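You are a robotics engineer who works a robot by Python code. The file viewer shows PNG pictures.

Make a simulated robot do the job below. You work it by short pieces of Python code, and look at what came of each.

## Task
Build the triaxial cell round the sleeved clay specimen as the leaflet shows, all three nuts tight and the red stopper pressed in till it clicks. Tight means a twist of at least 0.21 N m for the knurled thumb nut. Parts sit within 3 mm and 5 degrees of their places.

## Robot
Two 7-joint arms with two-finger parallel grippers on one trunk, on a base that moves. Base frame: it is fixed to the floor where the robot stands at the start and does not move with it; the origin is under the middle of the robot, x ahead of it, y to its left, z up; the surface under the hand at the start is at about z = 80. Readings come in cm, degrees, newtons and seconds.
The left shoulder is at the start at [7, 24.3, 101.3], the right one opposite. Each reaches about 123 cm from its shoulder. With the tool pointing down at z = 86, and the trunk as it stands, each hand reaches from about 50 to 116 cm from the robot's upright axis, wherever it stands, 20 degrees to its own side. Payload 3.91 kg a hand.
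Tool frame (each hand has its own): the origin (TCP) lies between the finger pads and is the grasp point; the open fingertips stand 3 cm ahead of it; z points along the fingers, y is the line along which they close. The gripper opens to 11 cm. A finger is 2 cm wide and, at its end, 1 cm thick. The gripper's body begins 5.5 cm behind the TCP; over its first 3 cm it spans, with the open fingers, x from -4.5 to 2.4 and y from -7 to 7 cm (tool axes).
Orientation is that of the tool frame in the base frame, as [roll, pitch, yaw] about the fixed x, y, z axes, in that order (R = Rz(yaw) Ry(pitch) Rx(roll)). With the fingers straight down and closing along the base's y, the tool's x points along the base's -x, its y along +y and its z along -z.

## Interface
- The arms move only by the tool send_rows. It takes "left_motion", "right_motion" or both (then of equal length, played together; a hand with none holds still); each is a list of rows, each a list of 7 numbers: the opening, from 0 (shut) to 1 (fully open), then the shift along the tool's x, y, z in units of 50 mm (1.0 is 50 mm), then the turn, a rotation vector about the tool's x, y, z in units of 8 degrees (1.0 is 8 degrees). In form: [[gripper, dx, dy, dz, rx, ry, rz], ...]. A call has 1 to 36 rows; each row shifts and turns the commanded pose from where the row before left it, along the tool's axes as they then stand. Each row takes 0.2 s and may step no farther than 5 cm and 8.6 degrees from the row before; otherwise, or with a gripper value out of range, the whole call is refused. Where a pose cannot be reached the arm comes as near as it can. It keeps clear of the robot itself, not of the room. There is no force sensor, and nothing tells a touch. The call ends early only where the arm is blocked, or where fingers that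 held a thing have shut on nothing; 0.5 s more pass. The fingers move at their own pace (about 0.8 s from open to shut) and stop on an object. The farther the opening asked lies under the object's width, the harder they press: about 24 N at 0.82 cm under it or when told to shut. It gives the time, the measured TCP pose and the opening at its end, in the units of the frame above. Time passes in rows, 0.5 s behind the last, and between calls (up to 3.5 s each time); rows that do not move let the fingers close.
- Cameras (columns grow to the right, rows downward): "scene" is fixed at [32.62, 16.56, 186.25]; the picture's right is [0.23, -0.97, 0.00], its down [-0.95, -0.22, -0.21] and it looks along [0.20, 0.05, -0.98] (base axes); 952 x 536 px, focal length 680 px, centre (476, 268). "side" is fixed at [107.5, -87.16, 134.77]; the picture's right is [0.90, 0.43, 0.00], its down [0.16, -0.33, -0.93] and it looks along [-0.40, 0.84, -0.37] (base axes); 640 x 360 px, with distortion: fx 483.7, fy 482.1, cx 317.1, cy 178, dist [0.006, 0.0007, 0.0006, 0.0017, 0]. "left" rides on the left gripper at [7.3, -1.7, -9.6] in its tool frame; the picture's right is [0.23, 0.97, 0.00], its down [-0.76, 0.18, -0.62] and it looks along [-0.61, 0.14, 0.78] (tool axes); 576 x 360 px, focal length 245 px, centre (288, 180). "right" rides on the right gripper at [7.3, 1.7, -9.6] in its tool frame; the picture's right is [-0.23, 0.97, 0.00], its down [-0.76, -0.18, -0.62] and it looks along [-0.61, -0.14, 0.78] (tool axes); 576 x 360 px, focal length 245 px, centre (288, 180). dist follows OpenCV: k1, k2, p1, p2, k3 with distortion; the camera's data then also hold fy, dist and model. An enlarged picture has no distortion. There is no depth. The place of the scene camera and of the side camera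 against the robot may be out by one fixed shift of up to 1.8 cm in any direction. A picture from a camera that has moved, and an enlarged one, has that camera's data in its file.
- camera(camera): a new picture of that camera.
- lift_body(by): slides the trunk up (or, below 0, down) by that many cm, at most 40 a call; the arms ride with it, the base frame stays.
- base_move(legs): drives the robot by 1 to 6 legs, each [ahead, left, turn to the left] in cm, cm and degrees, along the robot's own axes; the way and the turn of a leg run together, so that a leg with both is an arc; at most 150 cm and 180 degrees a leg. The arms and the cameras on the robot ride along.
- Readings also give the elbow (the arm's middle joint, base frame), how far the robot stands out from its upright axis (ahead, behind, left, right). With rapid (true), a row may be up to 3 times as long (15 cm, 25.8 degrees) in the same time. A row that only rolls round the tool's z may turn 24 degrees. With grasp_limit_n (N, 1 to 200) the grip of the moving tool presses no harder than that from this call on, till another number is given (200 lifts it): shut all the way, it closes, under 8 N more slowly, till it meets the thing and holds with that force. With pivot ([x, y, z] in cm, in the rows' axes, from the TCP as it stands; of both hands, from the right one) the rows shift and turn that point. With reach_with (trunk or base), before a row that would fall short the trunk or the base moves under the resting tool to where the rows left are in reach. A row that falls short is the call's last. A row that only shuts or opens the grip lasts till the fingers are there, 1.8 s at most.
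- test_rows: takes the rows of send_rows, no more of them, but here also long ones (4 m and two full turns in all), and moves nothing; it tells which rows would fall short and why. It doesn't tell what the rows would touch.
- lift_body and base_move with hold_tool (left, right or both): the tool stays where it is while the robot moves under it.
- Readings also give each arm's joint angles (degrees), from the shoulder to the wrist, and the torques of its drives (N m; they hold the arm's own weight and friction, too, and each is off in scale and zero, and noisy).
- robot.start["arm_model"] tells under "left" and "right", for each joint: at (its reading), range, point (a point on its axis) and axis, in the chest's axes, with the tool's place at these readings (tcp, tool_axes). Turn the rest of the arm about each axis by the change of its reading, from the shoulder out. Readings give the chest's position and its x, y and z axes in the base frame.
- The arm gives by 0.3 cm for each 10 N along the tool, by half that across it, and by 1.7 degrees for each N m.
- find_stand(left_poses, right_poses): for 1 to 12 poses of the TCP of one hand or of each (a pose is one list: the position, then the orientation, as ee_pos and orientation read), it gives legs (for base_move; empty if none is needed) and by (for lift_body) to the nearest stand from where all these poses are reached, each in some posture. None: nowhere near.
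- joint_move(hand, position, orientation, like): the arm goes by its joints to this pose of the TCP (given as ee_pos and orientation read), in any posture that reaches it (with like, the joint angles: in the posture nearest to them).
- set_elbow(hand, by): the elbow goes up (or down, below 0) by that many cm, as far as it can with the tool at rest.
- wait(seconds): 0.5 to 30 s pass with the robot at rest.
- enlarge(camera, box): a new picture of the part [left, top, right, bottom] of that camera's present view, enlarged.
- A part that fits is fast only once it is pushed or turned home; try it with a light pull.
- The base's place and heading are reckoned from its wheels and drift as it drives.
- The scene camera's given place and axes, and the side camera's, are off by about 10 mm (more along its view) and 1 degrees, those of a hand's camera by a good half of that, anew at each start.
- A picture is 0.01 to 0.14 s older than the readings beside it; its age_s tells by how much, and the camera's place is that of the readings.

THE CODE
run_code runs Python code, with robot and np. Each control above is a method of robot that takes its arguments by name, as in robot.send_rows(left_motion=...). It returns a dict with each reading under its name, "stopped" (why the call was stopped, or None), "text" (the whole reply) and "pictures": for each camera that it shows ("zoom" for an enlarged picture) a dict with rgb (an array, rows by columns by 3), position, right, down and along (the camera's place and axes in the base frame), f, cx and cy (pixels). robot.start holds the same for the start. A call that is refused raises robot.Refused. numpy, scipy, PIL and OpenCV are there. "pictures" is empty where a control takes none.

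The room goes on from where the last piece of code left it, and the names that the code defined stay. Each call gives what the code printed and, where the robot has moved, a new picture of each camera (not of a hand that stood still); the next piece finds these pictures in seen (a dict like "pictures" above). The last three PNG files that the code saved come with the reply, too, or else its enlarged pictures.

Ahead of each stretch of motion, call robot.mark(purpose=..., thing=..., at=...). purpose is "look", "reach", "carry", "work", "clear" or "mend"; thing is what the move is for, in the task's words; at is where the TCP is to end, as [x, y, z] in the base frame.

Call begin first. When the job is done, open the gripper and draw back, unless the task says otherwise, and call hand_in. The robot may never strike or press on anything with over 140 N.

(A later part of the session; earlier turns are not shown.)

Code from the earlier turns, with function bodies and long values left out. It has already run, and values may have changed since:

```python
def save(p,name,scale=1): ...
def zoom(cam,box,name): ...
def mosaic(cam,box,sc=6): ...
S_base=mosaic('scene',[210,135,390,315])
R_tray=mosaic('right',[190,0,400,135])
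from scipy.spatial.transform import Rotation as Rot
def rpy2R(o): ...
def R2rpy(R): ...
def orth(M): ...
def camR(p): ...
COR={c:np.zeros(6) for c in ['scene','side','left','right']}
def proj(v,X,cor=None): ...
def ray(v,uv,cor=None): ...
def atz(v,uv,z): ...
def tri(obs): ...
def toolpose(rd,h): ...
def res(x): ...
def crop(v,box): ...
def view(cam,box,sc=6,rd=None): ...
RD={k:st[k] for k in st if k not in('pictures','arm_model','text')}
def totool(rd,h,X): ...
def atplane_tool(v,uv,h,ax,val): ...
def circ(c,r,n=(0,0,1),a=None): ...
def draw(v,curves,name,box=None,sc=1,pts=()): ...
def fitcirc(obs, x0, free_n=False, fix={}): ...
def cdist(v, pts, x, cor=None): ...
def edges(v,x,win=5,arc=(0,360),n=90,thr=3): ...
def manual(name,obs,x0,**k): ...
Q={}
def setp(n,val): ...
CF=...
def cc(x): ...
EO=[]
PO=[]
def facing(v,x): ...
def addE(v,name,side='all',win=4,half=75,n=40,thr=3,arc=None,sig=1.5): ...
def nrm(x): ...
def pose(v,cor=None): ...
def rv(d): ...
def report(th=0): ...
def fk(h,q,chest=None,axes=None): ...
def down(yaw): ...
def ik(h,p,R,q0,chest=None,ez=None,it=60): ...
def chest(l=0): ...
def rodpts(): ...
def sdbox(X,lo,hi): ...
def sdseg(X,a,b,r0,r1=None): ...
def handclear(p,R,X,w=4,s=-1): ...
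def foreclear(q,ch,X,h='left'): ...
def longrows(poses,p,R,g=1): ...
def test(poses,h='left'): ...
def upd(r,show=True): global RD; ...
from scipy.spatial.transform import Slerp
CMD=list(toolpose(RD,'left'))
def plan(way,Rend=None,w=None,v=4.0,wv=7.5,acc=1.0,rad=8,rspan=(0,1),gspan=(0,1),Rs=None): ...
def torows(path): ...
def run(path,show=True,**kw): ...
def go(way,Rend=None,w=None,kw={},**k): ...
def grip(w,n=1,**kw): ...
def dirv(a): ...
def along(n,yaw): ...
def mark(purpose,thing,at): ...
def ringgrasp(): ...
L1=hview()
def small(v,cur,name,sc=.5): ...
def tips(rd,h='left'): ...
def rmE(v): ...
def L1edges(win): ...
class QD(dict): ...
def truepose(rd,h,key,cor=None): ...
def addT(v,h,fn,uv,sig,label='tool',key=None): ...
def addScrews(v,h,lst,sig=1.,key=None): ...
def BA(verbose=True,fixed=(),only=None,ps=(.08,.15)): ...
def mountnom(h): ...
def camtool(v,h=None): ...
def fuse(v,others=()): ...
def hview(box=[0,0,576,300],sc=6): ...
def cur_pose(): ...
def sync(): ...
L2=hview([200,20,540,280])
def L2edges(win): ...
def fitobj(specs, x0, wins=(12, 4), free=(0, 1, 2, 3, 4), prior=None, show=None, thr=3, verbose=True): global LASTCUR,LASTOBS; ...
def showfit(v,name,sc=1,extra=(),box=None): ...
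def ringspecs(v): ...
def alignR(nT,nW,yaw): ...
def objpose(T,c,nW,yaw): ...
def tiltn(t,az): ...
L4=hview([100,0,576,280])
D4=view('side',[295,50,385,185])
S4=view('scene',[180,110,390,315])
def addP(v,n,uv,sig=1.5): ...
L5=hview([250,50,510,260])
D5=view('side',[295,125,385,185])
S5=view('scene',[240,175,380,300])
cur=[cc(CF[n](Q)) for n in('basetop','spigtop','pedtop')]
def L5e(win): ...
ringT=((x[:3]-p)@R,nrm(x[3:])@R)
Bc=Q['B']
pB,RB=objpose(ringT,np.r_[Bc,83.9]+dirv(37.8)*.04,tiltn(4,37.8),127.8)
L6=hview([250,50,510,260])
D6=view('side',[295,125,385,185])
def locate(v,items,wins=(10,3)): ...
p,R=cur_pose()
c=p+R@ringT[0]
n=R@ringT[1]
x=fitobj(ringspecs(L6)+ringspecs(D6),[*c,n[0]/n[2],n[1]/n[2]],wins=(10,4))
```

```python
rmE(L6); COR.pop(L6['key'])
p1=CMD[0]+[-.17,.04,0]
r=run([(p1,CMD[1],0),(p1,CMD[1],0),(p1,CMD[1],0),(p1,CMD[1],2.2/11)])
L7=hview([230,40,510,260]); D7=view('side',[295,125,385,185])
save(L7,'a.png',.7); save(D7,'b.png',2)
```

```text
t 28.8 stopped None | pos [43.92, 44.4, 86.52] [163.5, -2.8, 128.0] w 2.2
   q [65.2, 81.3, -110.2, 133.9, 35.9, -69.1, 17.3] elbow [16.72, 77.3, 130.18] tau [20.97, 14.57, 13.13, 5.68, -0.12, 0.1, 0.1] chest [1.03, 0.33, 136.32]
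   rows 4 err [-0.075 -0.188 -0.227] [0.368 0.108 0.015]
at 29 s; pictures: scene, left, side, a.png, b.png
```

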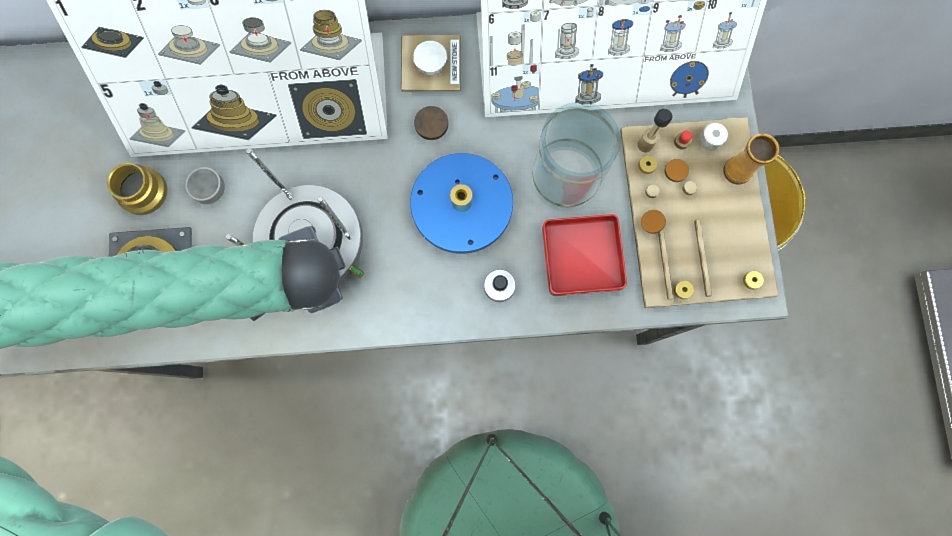

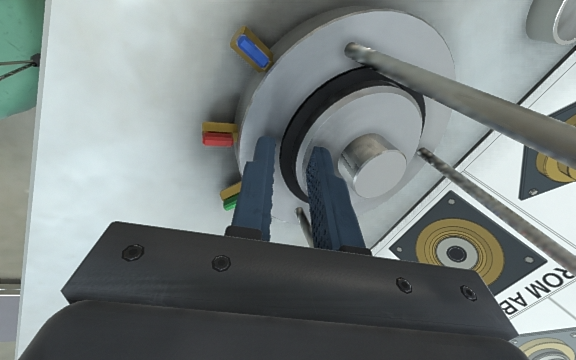

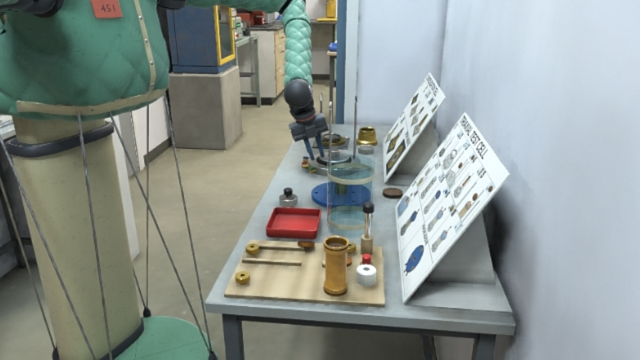

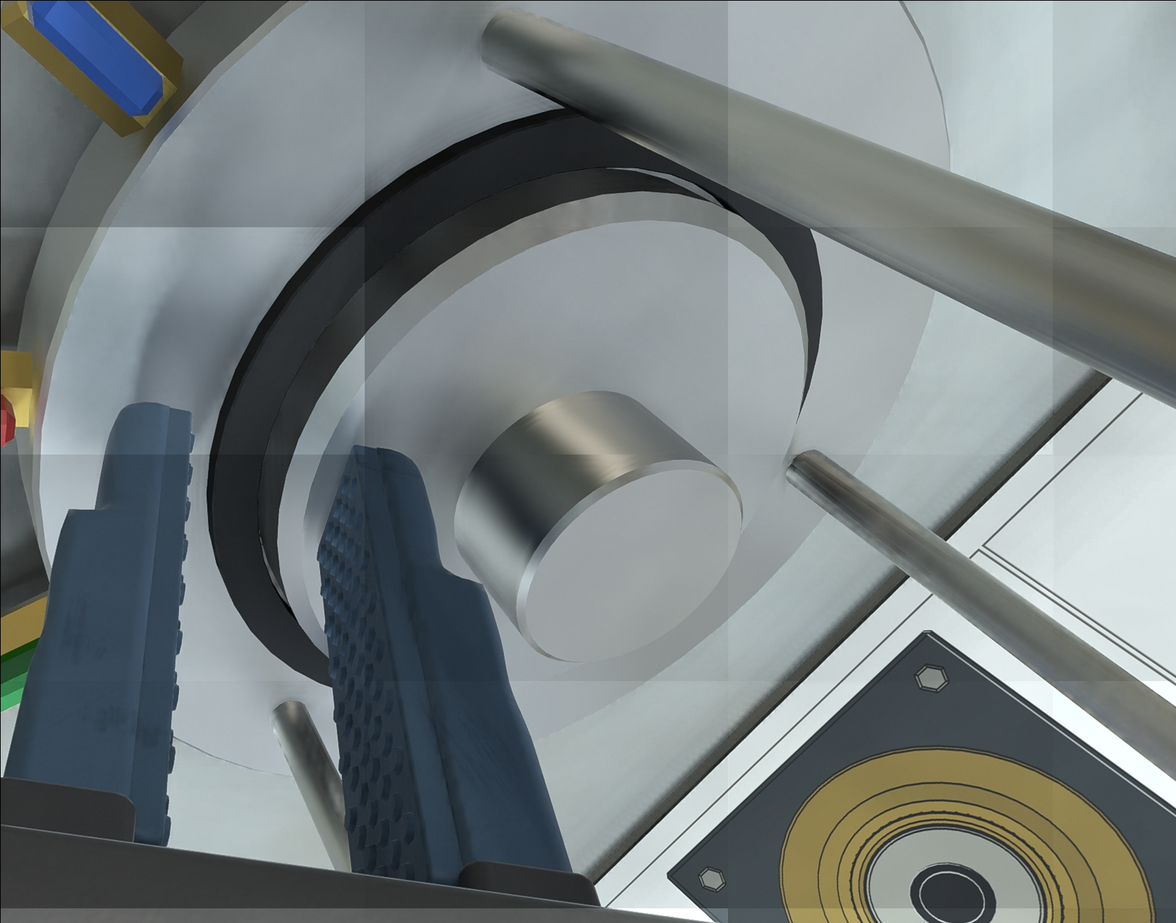

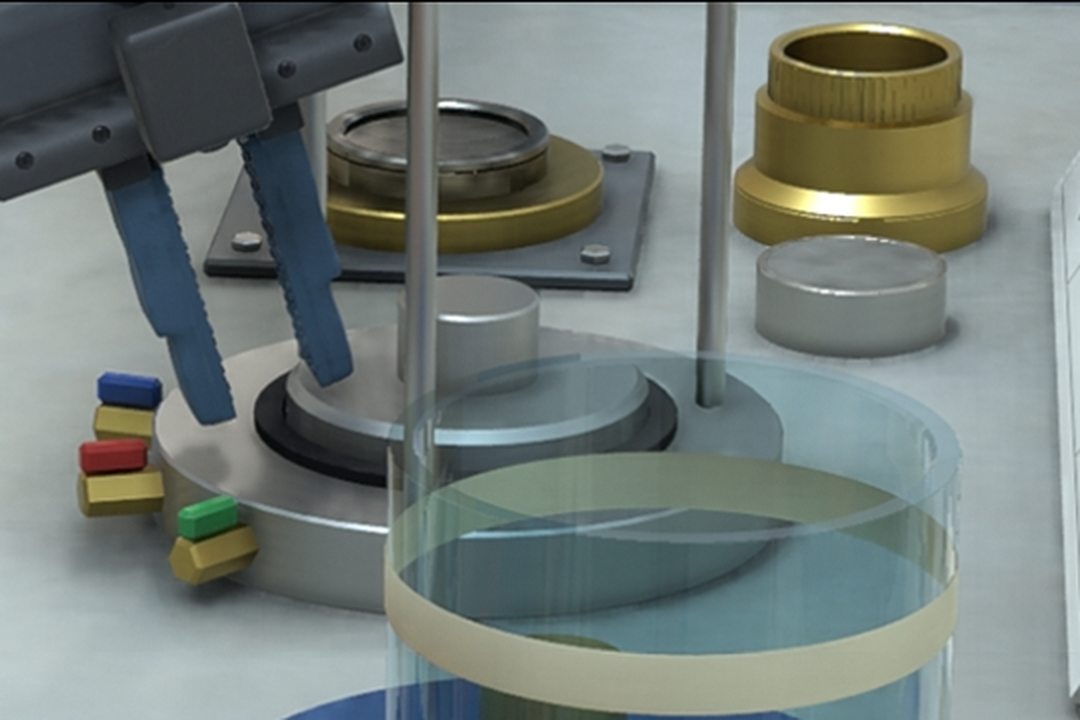

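```python
addScrews(D7,'left',[(-1,-2,(12,80.3)),(-1,-1,(50.3,66.8)),(-1,1,(143.3,34.5)),(-1,2,(181.3,21))],1.,L7['key'])
addP(L7,'leaf2LR',(566/.7,914/.7),6); PO.pop()
locate(L7,[('spigtop',(20,230)),('pedtop',(60,230))],wins=(8,3))
p,R=cur_pose(); print(p-CMD[0],Rot.from_matrix(R@CMD[1].T).as_rotvec(degrees=True))
x=fitobj([(L7,-.33,5.69,'near',100),(L7,0,5.69,'near',100),(D7,-.33,5.69,'near',80),(D7,0,5.69,'far',85)],[*Bc,82.75,0,0],wins=(8,4))
St=view('scene',[610,95,810,315]); Dt=view('side',[215,190,395,315]); Rt=view('right',[235,0,350,85])
def stspecs(v,half=70): return [(v,-.04,1.885,'far',half),(v,-.76,1.885,'near',half)]
ST2=fitobj(stspecs(St)+stspecs(Dt,80)+stspecs(L1)+stspecs(L2),[64.8,-3.85,82.35,-.11,.395],wins=(16,8,4))
showfit(St,'a.png',3,box=[150,650,380,880]); showfit(Dt,'b.png',5,box=[470,285,630,380]); showfit(crop(L2,[1600,0,2040,400]),'c.png',2)
ST1=fitobj(stspecs(St)+stspecs(L1)+stspecs(R_tray),[74.4,-6.1,81.65,0,0],wins=(16,8,4),free=(0,1,2))
```

```text
locate [ 0.057  0.045  0.015 -0.023  0.089  0.035] [('spigtop', 37, 0.3), ('pedtop', 39, 0.3)]
[ 0.01  -0.228 -0.139] [0.284 0.203 0.036]
fit [48.796 48.296 82.763  0.    -0.001] [('left', 24, 0.1, 0.3), ('left', 30, -0.2, 0.3), ('side', 24, -0.2, 0.2), ('side', 25, -0.0, 0.3)]
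fit [64.767 -3.801 82.428 -0.096  0.421] [('scene', 40, -0.2, 0.2), ('scene', 36, -0.2, 0.2), ('side', 40, 0.3, 0.3), ('side', 40, 0.5, 0.5), ('left', 12, -0.2, 0.3), ('left', 27, -0.2, 0.2), ('left', 24, -0.1, 0.5)]
fit [74.347 -6.05  81.743  0.     0.   ] [('scene', 40, -0.3, 0.3), ('scene', 40, -0.3, 0.3), ('left', 40, -0.5, 0.5), ('left', 40, -1.2, 1.2), ('right', 40, -0.5, 0.5), ('right', 40, -0.0, 0.1)]
at 29 s; pictures: a.png, b.png, c.png
```

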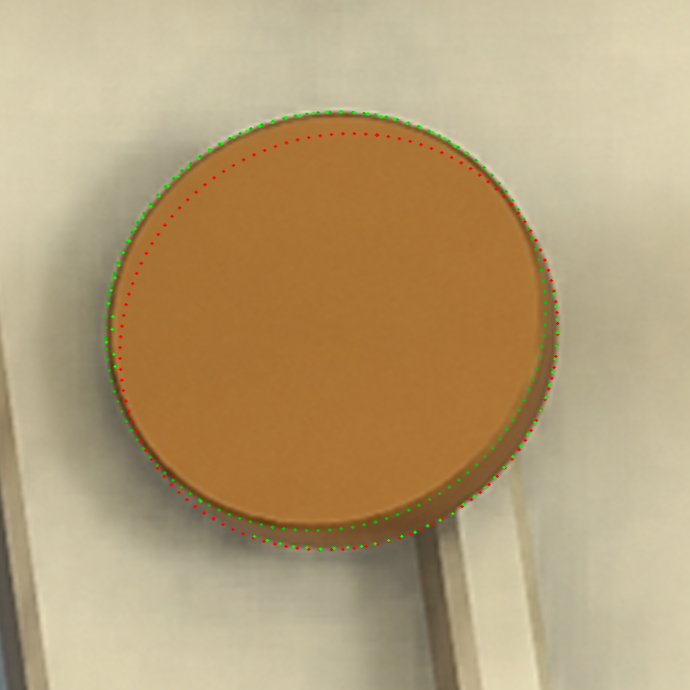

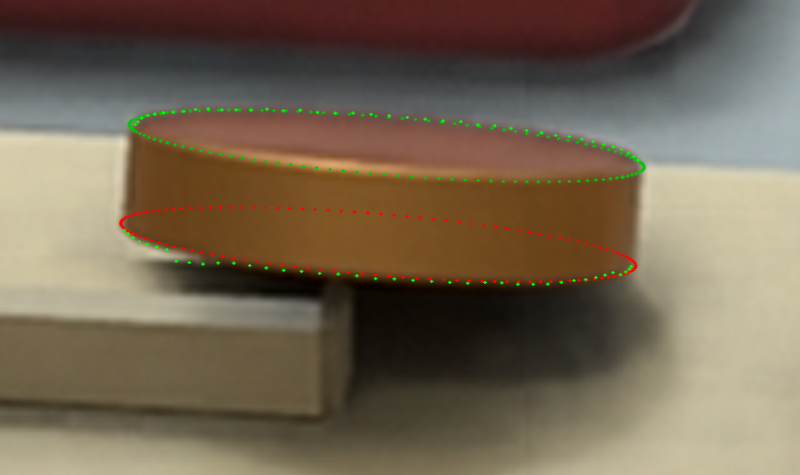

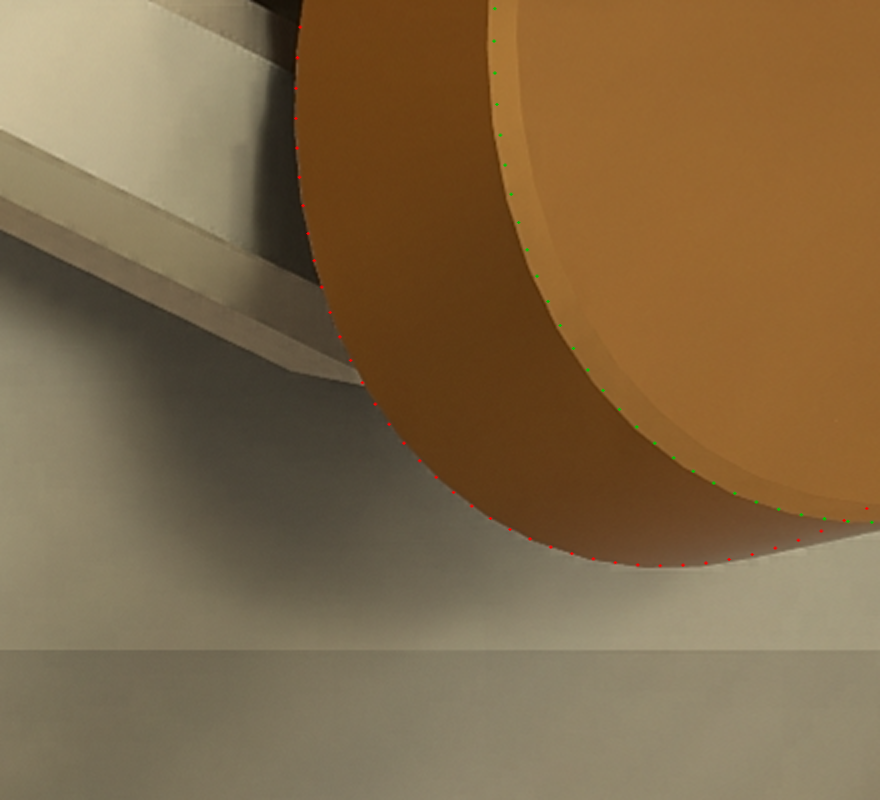

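```python
print([atz(St,uv,81.72) for uv in((350,1222),(376,1220),(299,830),(322,820))])
def rest(path,n=2): return path+[path[-1]]*n
def chk(path,X,w=None):
    m=[]
    for p,R,g in path:
        c=handclear(p,R,X,g*11 if w is None else w); k=min(c,key=c.get); m.append((round(float(c[k])-.4,2),k))
    return min(m)
sync()
n=nrm(ST2[3:]); Rg=along(n,102.8); pg=ST2[:3]+n*(3-.66)-Rg[:,0]*.25; print(pg)
path=plan([(45,45,110),(56,28,110),(62,4,106),pg+n*9,pg+n*2.2],Rg,5.2,rad=[6,10,10,5],Rs=[down(124)],rspan=(0,.85),gspan=(.3,1))
# undo the lean during the rise
S_=np.cumsum([0]+[np.linalg.norm(path[i][0]-(path[i-1][0] if i else CMD[0])) for i in range(len(path))])[1:]
sl=Slerp([0,24,S_[-1]-9,S_[-1]+1],Rot.from_matrix([CMD[1],down(125),Rg,Rg]))
path=[(p,sl(s).as_matrix(),g) for (p,R,g),s in zip(path,S_)]
CYL=np.concatenate([circ([69.05,11.0,z],5.1) for z in(96.6,94,91,88)])
RAM=np.array([[77.55,-.27,z] for z in np.arange(82,92.7,.5)])
print(len(path),chk(path,rodpts()),chk(path,CYL),chk([(pg,Rg,.5)],CYL))
print(robot.test_rows(left_motion=torows(path[:36]))['text'])
```

```text
[array([53.402, -8.741, 81.72 ]), array([53.62 , -9.381, 81.72 ]), array([63.299, -5.404, 81.72 ]), array([63.716, -5.937, 81.72 ])]
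sync [ 0.01  -0.228 -0.139] [0.284 0.203 0.036]
[64.612 -3.119 84.675]
26 (2.05, 'box') (-0.23, 'body') (0.82, 'wrist')
every row is in reach
at 29 s; pictures: scene, side
```

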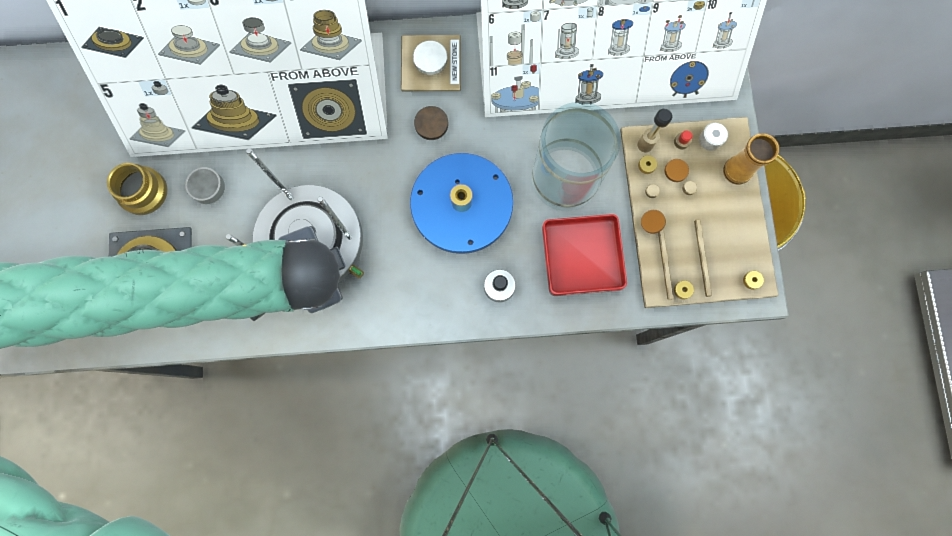

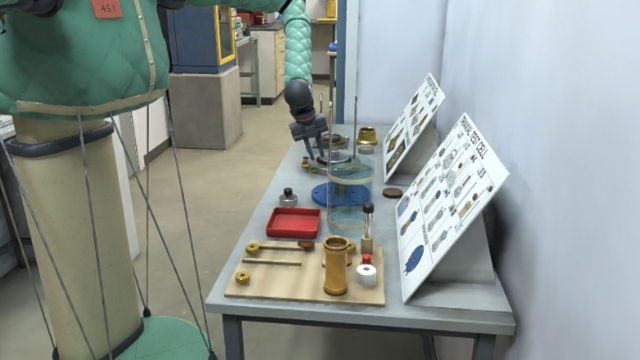

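```python
def reor(path,keys):
    S_=np.cumsum([np.linalg.norm(path[i][0]-(path[i-1][0] if i else CMD[0])) for i in range(len(path))])
    ks=[0]+[k if k>0 else S_[-1]+k for k,_ in keys]+[S_[-1]+1]
    sl=Slerp(ks,Rot.from_matrix([CMD[1]]+[R for _,R in keys]+[keys[-1][1]]))
    return [(p,sl(s).as_matrix(),g) for (p,R,g),s in zip(path,S_)]
def armchk(path,X):
    q=RD['left_joint angles']; m=[]
    for p,R,g in path:
        q,el,e=ik('left',p,R,q,chest()); m.append(foreclear(q,chest(),X)-.4)
    return round(min(m),1),np.round(q)
for lean,yaw in((20.3,102.8),(19.3,102.8),(20.3,108)):
    Rg=along(tiltn(lean,102.8),yaw); pg=ST2[:3]-n*.66-Rg[:,2]*3
    path=plan([(45,45,110),(55,28,110),(59.5,-4,104),pg+[-.8,-.3,8],pg+[0,0,2.2]],Rg,5.2,rad=[6,10,10,5],gspan=(.3,1))
    path=reor(path,[(24,down(125)),(-9,Rg)])
    print(lean,yaw,len(path),chk(path,rodpts()),chk(path,CYL),chk([(pg,Rg,.5)],CYL),chk(path,RAM),armchk(path+[(pg,Rg,.5)],CYL),armchk(path,rodpts()))
for lean in(2,3,4):
    R=along(tiltn(-lean,95.3),95.3); p=np.r_[Bc,86.15]-R[:,2]*3
    print(lean,{k:round(float(v)-.4,1) for k,v in handclear(p,R,rodpts(),5).items()})
```

```text
20.3 102.8 27 (2.05, 'box') (1.83, 'body') (1.35, 'wrist') (7.05, 'body') (np.float64(2.1), array([ 66.,  32., -99., 107.,  62., -56.,   3.])) (np.float64(4.2), array([ 67.,  33., -98., 109.,  64., -57.,   4.]))
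19.3 102.8 27 (2.05, 'box') (1.98, 'body') (1.59, 'wrist') (7.05, 'body') (np.float64(2.3), array([ 66.,  32., -99., 107.,  63., -57.,   4.])) (np.float64(4.2), array([ 68.,  32., -99., 109.,  64., -58.,   4.]))
20.3 108 27 (2.05, 'box') (1.44, 'body') (1.35, 'wrist') (6.85, 'body') (np.float64(2.1), array([ 66.,  32., -99., 107.,  62., -56.,   9.])) (np.float64(4.2), array([ 67.,  33., -98., 109.,  63., -57.,   9.]))
2 {'body': 1.2, 'box': 1.3, 'fing': 2.6, 'cam': 2.9, 'brk': 3.4, 'wrist': 1.8}
3 {'body': 1.3, 'box': 1.1, 'fing': 2.6, 'cam': 2.7, 'brk': 3.4, 'wrist': 1.5}
4 {'body': 1.5, 'box': 0.8, 'fing': 2.7, 'cam': 2.5, 'brk': 3.3, 'wrist': 1.2}
at 29 s; pictures: none, as the robot has not moved
```

```python
Rg=along(tiltn(20.3,102.8),102.8); pg=ST2[:3]-n*.66-Rg[:,2]*3
path=plan([(45,45,110),(55,28,110),(59.5,-4,104),pg+[-.8,-.3,8],pg+[0,0,2.2]],Rg,5.2,rad=[6,10,10,5],gspan=(.3,1),acc=.6,v=3.8)
path=reor(path,[(24,down(125)),(-9,Rg)])
mark('reach','lower porous stone',pg)
r=run(rest(path,2))
L8=hview([150,40,520,270]); D8=view('side',[240,130,385,275]); S8=view('scene',[520,130,760,290])
p,R=cur_pose(); print(p-CMD[0])
x=fitobj(stspecs(L8),ST2,wins=(16,8,4),free=(0,1,2)); print(x-ST2)
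showfit(L8,'a.png',.5); save(D8,'b.png',1.4); save(S8,'c.png',.8)
```

```text
t 36.0 stopped None | pos [64.65, -2.84, 86.98] [179.8, 20.0, 103.0] w 5.18
   q [67.9, 33.0, -98.6, 109.2, 62.8, -57.2, 4.3] elbow [50.49, 50.81, 118.05] tau [45.67, 2.65, 18.59, 5.07, 0.1, 0.48, 0.14] chest [1.46, -0.08, 136.24]
   rows 32 err [0.056 0.201 0.144] [ 0.334 -0.116  0.269]
[0.078 0.194 0.16 ]
fit [64.752 -3.815 82.499 -0.096  0.421] [('left', 40, 0.0, 0.2), ('left', 39, -0.0, 0.0)]
[-0.015 -0.014  0.07   0.     0.   ]
at 36 s; pictures: scene, left, side, a.png, b.png, c.png
```

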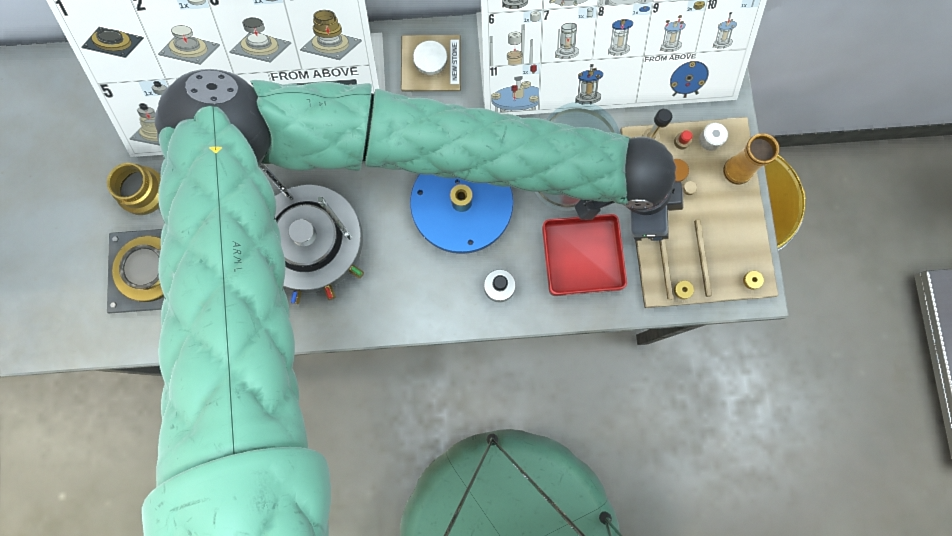

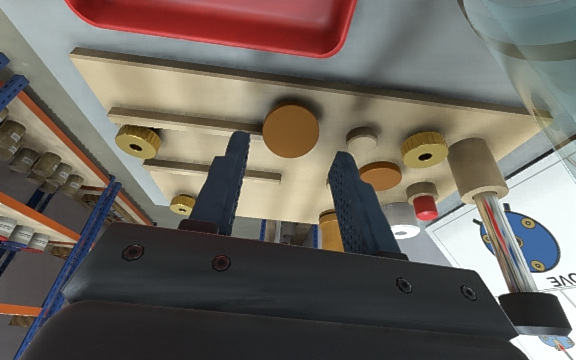

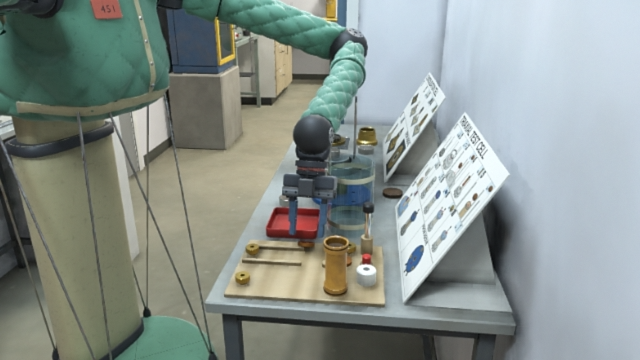

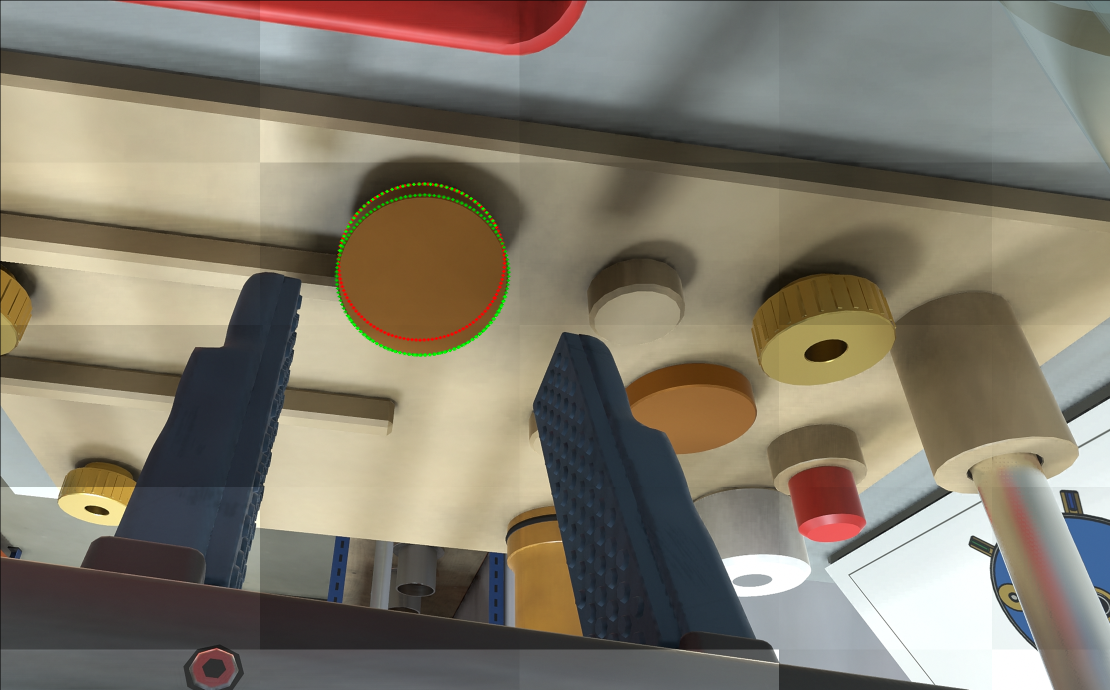

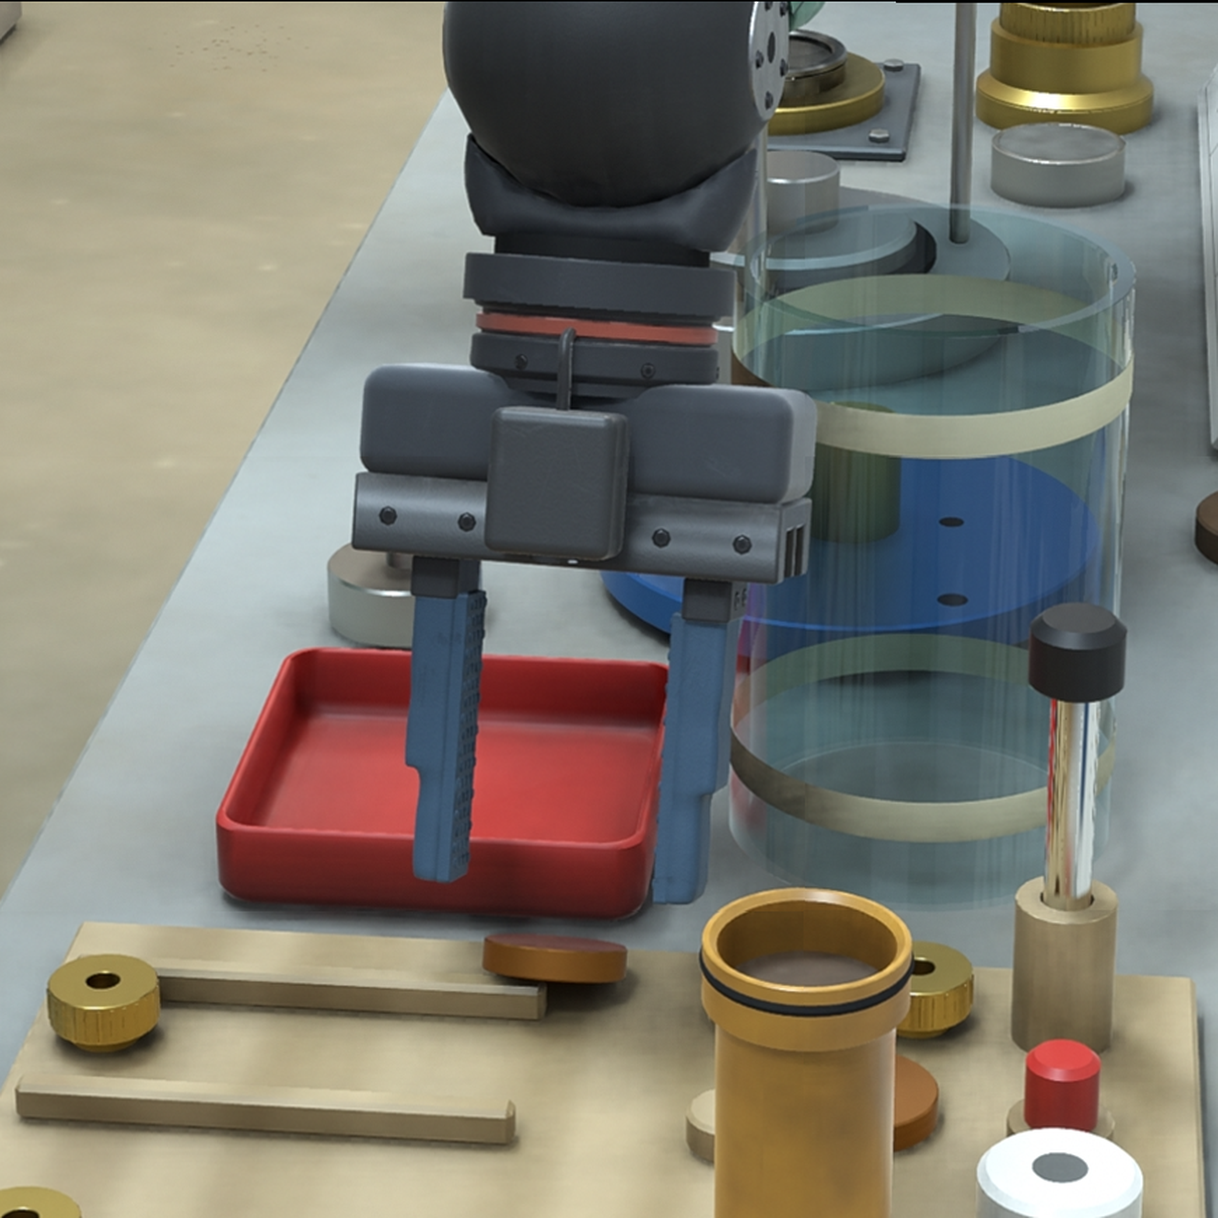

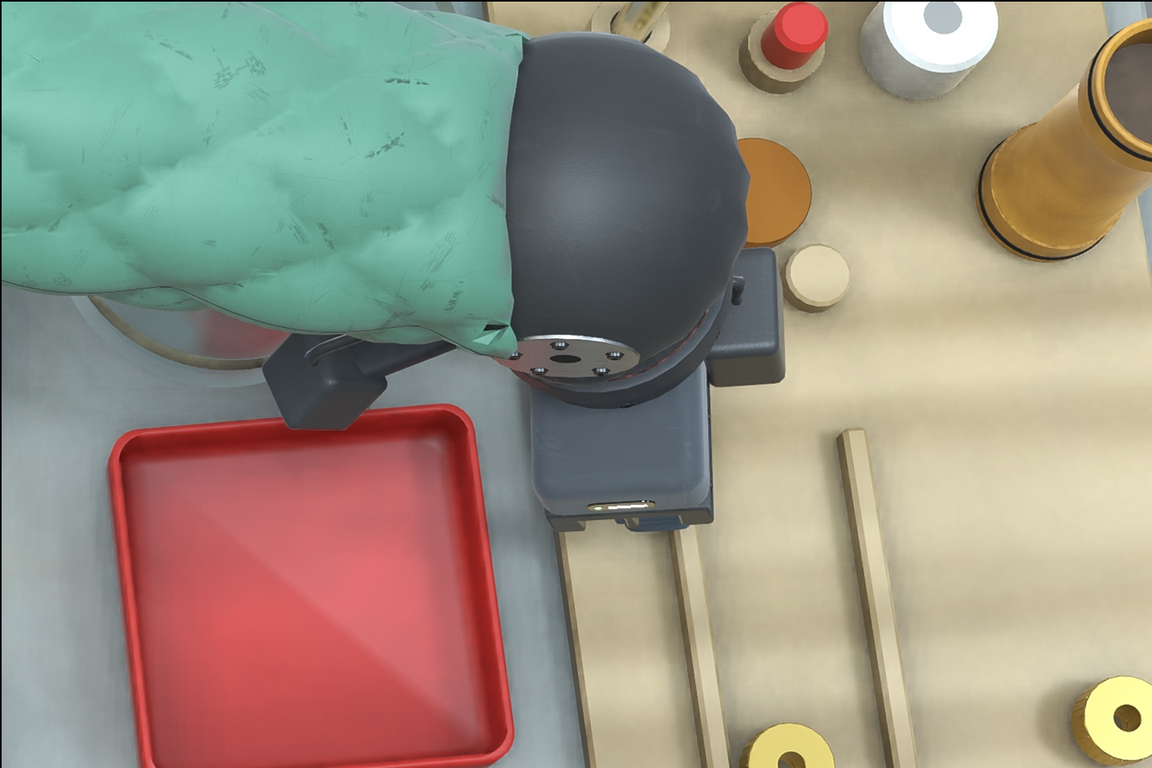

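```python
pg=x[:3]-n*.66-Rg[:,2]*3
sync(); r=go([pg],Rg,v=.9,acc=.35)
r=grip(0,grasp_limit_n=12)
L9=hview([230,90,360,220]); D9=view('side',[280,225,340,265])
p,R=cur_pose(); print(p-CMD[0])
x=fitobj(stspecs(L9,50)+stspecs(D9,60),ST2,wins=(20,8,4)); print((x[:3]-p)@R,nrm(x[3:])@R)
showfit(L9,'a.png',1); showfit(D9,'b.png',3)
```

```text
sync [0.078 0.194 0.16 ] [ 0.264 -0.175  0.358]
t 37.7 stopped None | pos [64.64, -3.05, 84.72] [179.8, 20.5, 102.5] w 5.18
   q [66.8, 32.4, -99.6, 107.5, 61.9, -55.2, 3.5] elbow [50.28, 49.87, 116.77] tau [44.59, 2.84, 18.48, 5.13, -0.1, 0.47, 0.12] chest [1.38, -0.17, 136.31]
   rows 6 err [0.061 0.005 0.014] [-0.154 -0.227 -0.23 ]
t 38.9 stopped None | pos [64.59, -3.03, 84.67] [179.9, 20.6, 102.7] w 3.64
   q [66.7, 32.4, -99.6, 107.5, 62.1, -55.2, 3.4] elbow [50.28, 49.87, 116.77] tau [45.42, 1.72, 19.23, 5.19, -0.1, 0.63, 0.23] chest [1.38, -0.17, 136.31]
   rows 1 err [ 0.011  0.025 -0.036] [-0.272 -0.158 -0.065]
[ 0.009 -0.04   0.064]
fit [64.772 -3.865 82.535 -0.104  0.428] [('left', 40, 0.5, 0.5), ('left', 40, 0.3, 0.3), ('side', 40, 0.3, 0.3), ('side', 40, 1.4, 1.4)]
[0.045 0.009 2.371] [ 0.055 -0.007 -0.998]
at 39 s; pictures: scene, left, side, a.png, b.png
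```

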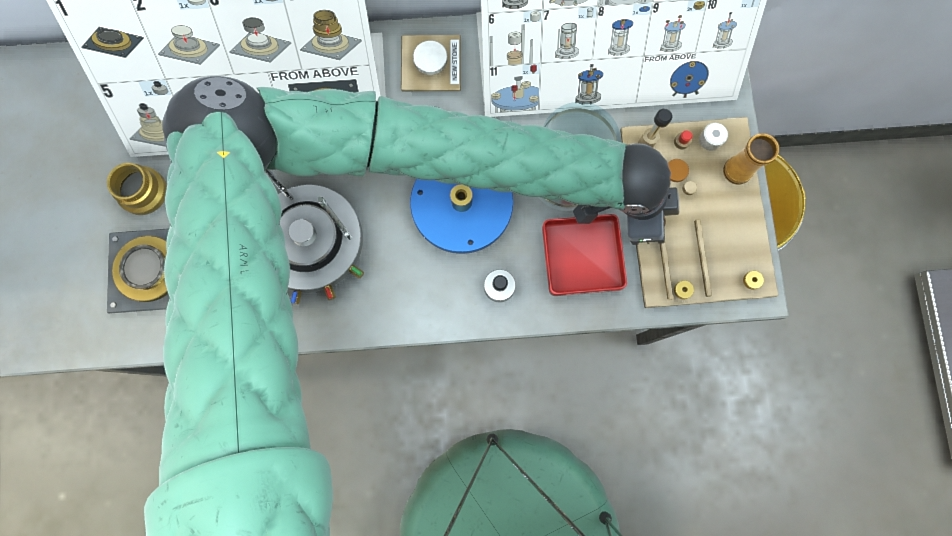

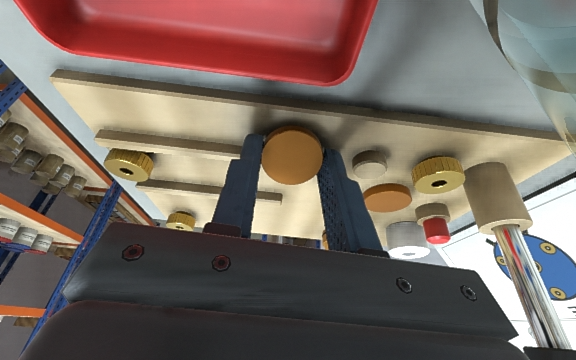

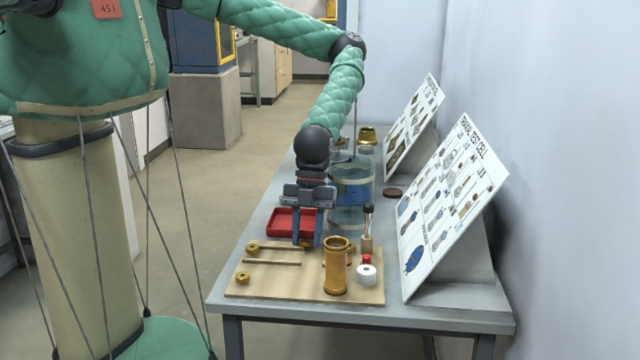

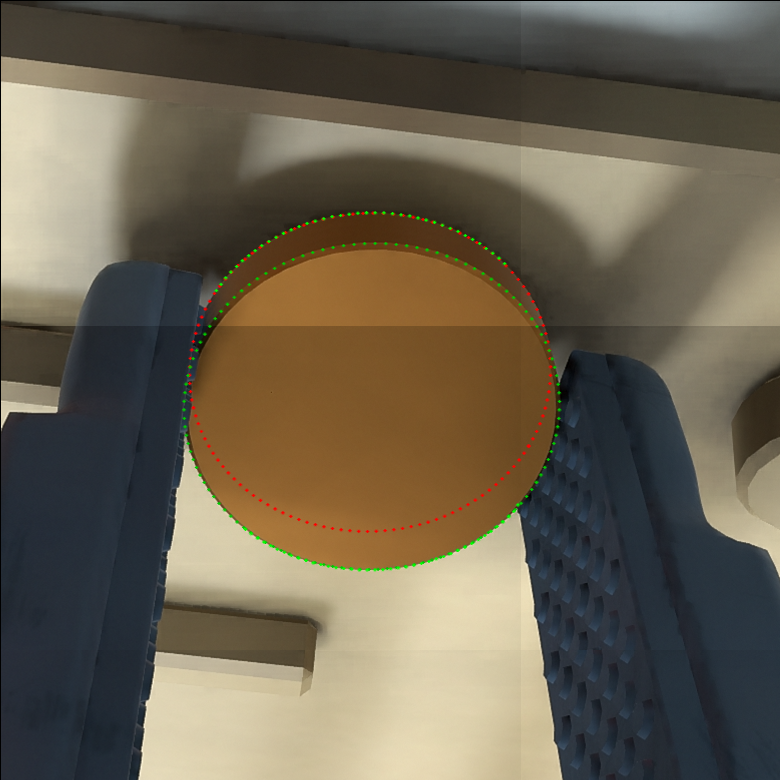

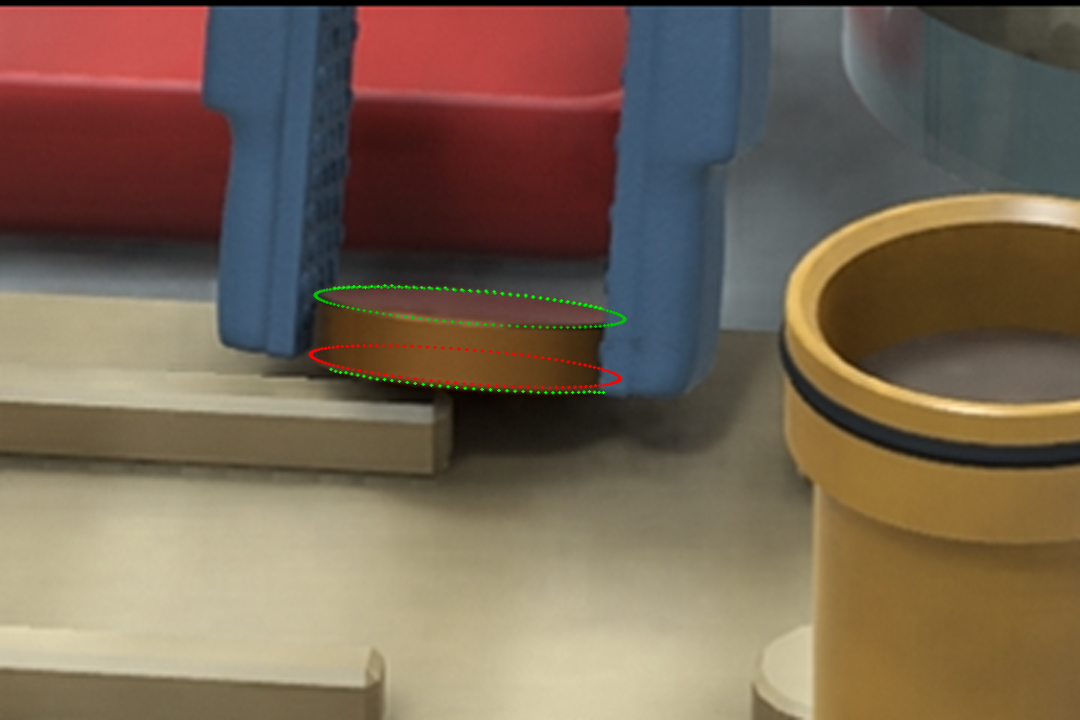

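```python
stT=((x[:3]-p)@R,nrm(x[3:])@R)
pB,RB=objpose(stT,[*Bc,86.8],[0,0,1],95.3)
path=plan([CMD[0]+[-.8,-.8,9],(59,-4,104),(55,28,110),(pB[0],pB[1],110),(pB[0],pB[1],99.8)],RB,rad=[5,10,10,5],acc=.6,v=3.8)
path=reor(path,[(1.5,CMD[1]),(30,RB)])
print(len(path),chk(path,rodpts(),3.8),chk(path,CYL,3.8),armchk(path,CYL))
assert chk(path,rodpts(),3.8)[0]>1 and chk(path,CYL,3.8)[0]>1
mark('carry','lower porous stone',pB)
r=run(rest(path,1))
La=hview([170,0,480,240]); Da=view('side',[290,40,385,185]); Sa=view('scene',[180,110,390,315])
locate(La,[('spigtop',(0,200)),('pedtop',(0,355))],wins=(8,3))
p,R=cur_pose(); print(p-CMD[0],Rot.from_matrix(R@CMD[1].T).as_rotvec(degrees=True))
def pred(T):
    p,R=cur_pose(); c=p+R@T[0]; n=R@T[1]; return np.r_[c,n[0]/n[2],n[1]/n[2]]
def inhand(x):
    p,R=cur_pose(); T=((x[:3]-p)@R,nrm(x[3:])@R); print('in hand',T); return T
x=fitobj(stspecs(La,50)+stspecs(Da,60),pred(stT),wins=(12,6,4)); inhand(x)
showfit(La,'a.png',.6,[cc(CF[n](Q)) for n in('spigtop','pedtop')]); showfit(Da,'b.png',1.5); save(Sa,'c.png')
```

```text
28 (2.3, 'box') (1.54, 'wrist') (np.float64(2.4), array([  84.,   89., -107.,  131.,   73.,  -76.,  -39.]))
t 45.4 stopped None | pos [49.14, 48.09, 99.33] [-179.3, -2.9, 95.1] w 3.64
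   q [80.0, 87.6, -103.1, 130.5, 72.3, -75.4, -39.1] elbow [12.65, 78.05, 134.53] tau [20.46, 5.3, 16.7, 1.06, -0.07, -0.12, 0.22] chest [1.06, 0.34, 136.38]
   rows 29 err [ 0.27  -0.022 -0.47 ] [-0.292  0.295 -0.173]
locate [ 0.023  0.013 -0.059  0.033 -0.044 -0.001] [('spigtop', 40, 0.4), ('pedtop', 35, 1.0)]
[ 0.354 -0.017 -0.51 ] [-0.264  0.201 -0.151]
fit [49.191 48.274 96.967  0.008 -0.001] [('left', 40, -0.0, 0.2), ('left', 40, -0.0, 0.2), ('side', 17, 0.5, 0.7)]
in hand (array([0.063, 0.008, 2.329]), array([ 0.049, -0.003, -0.999]))
at 45 s; pictures: scene, left, side, a.png, b.png, c.png
```

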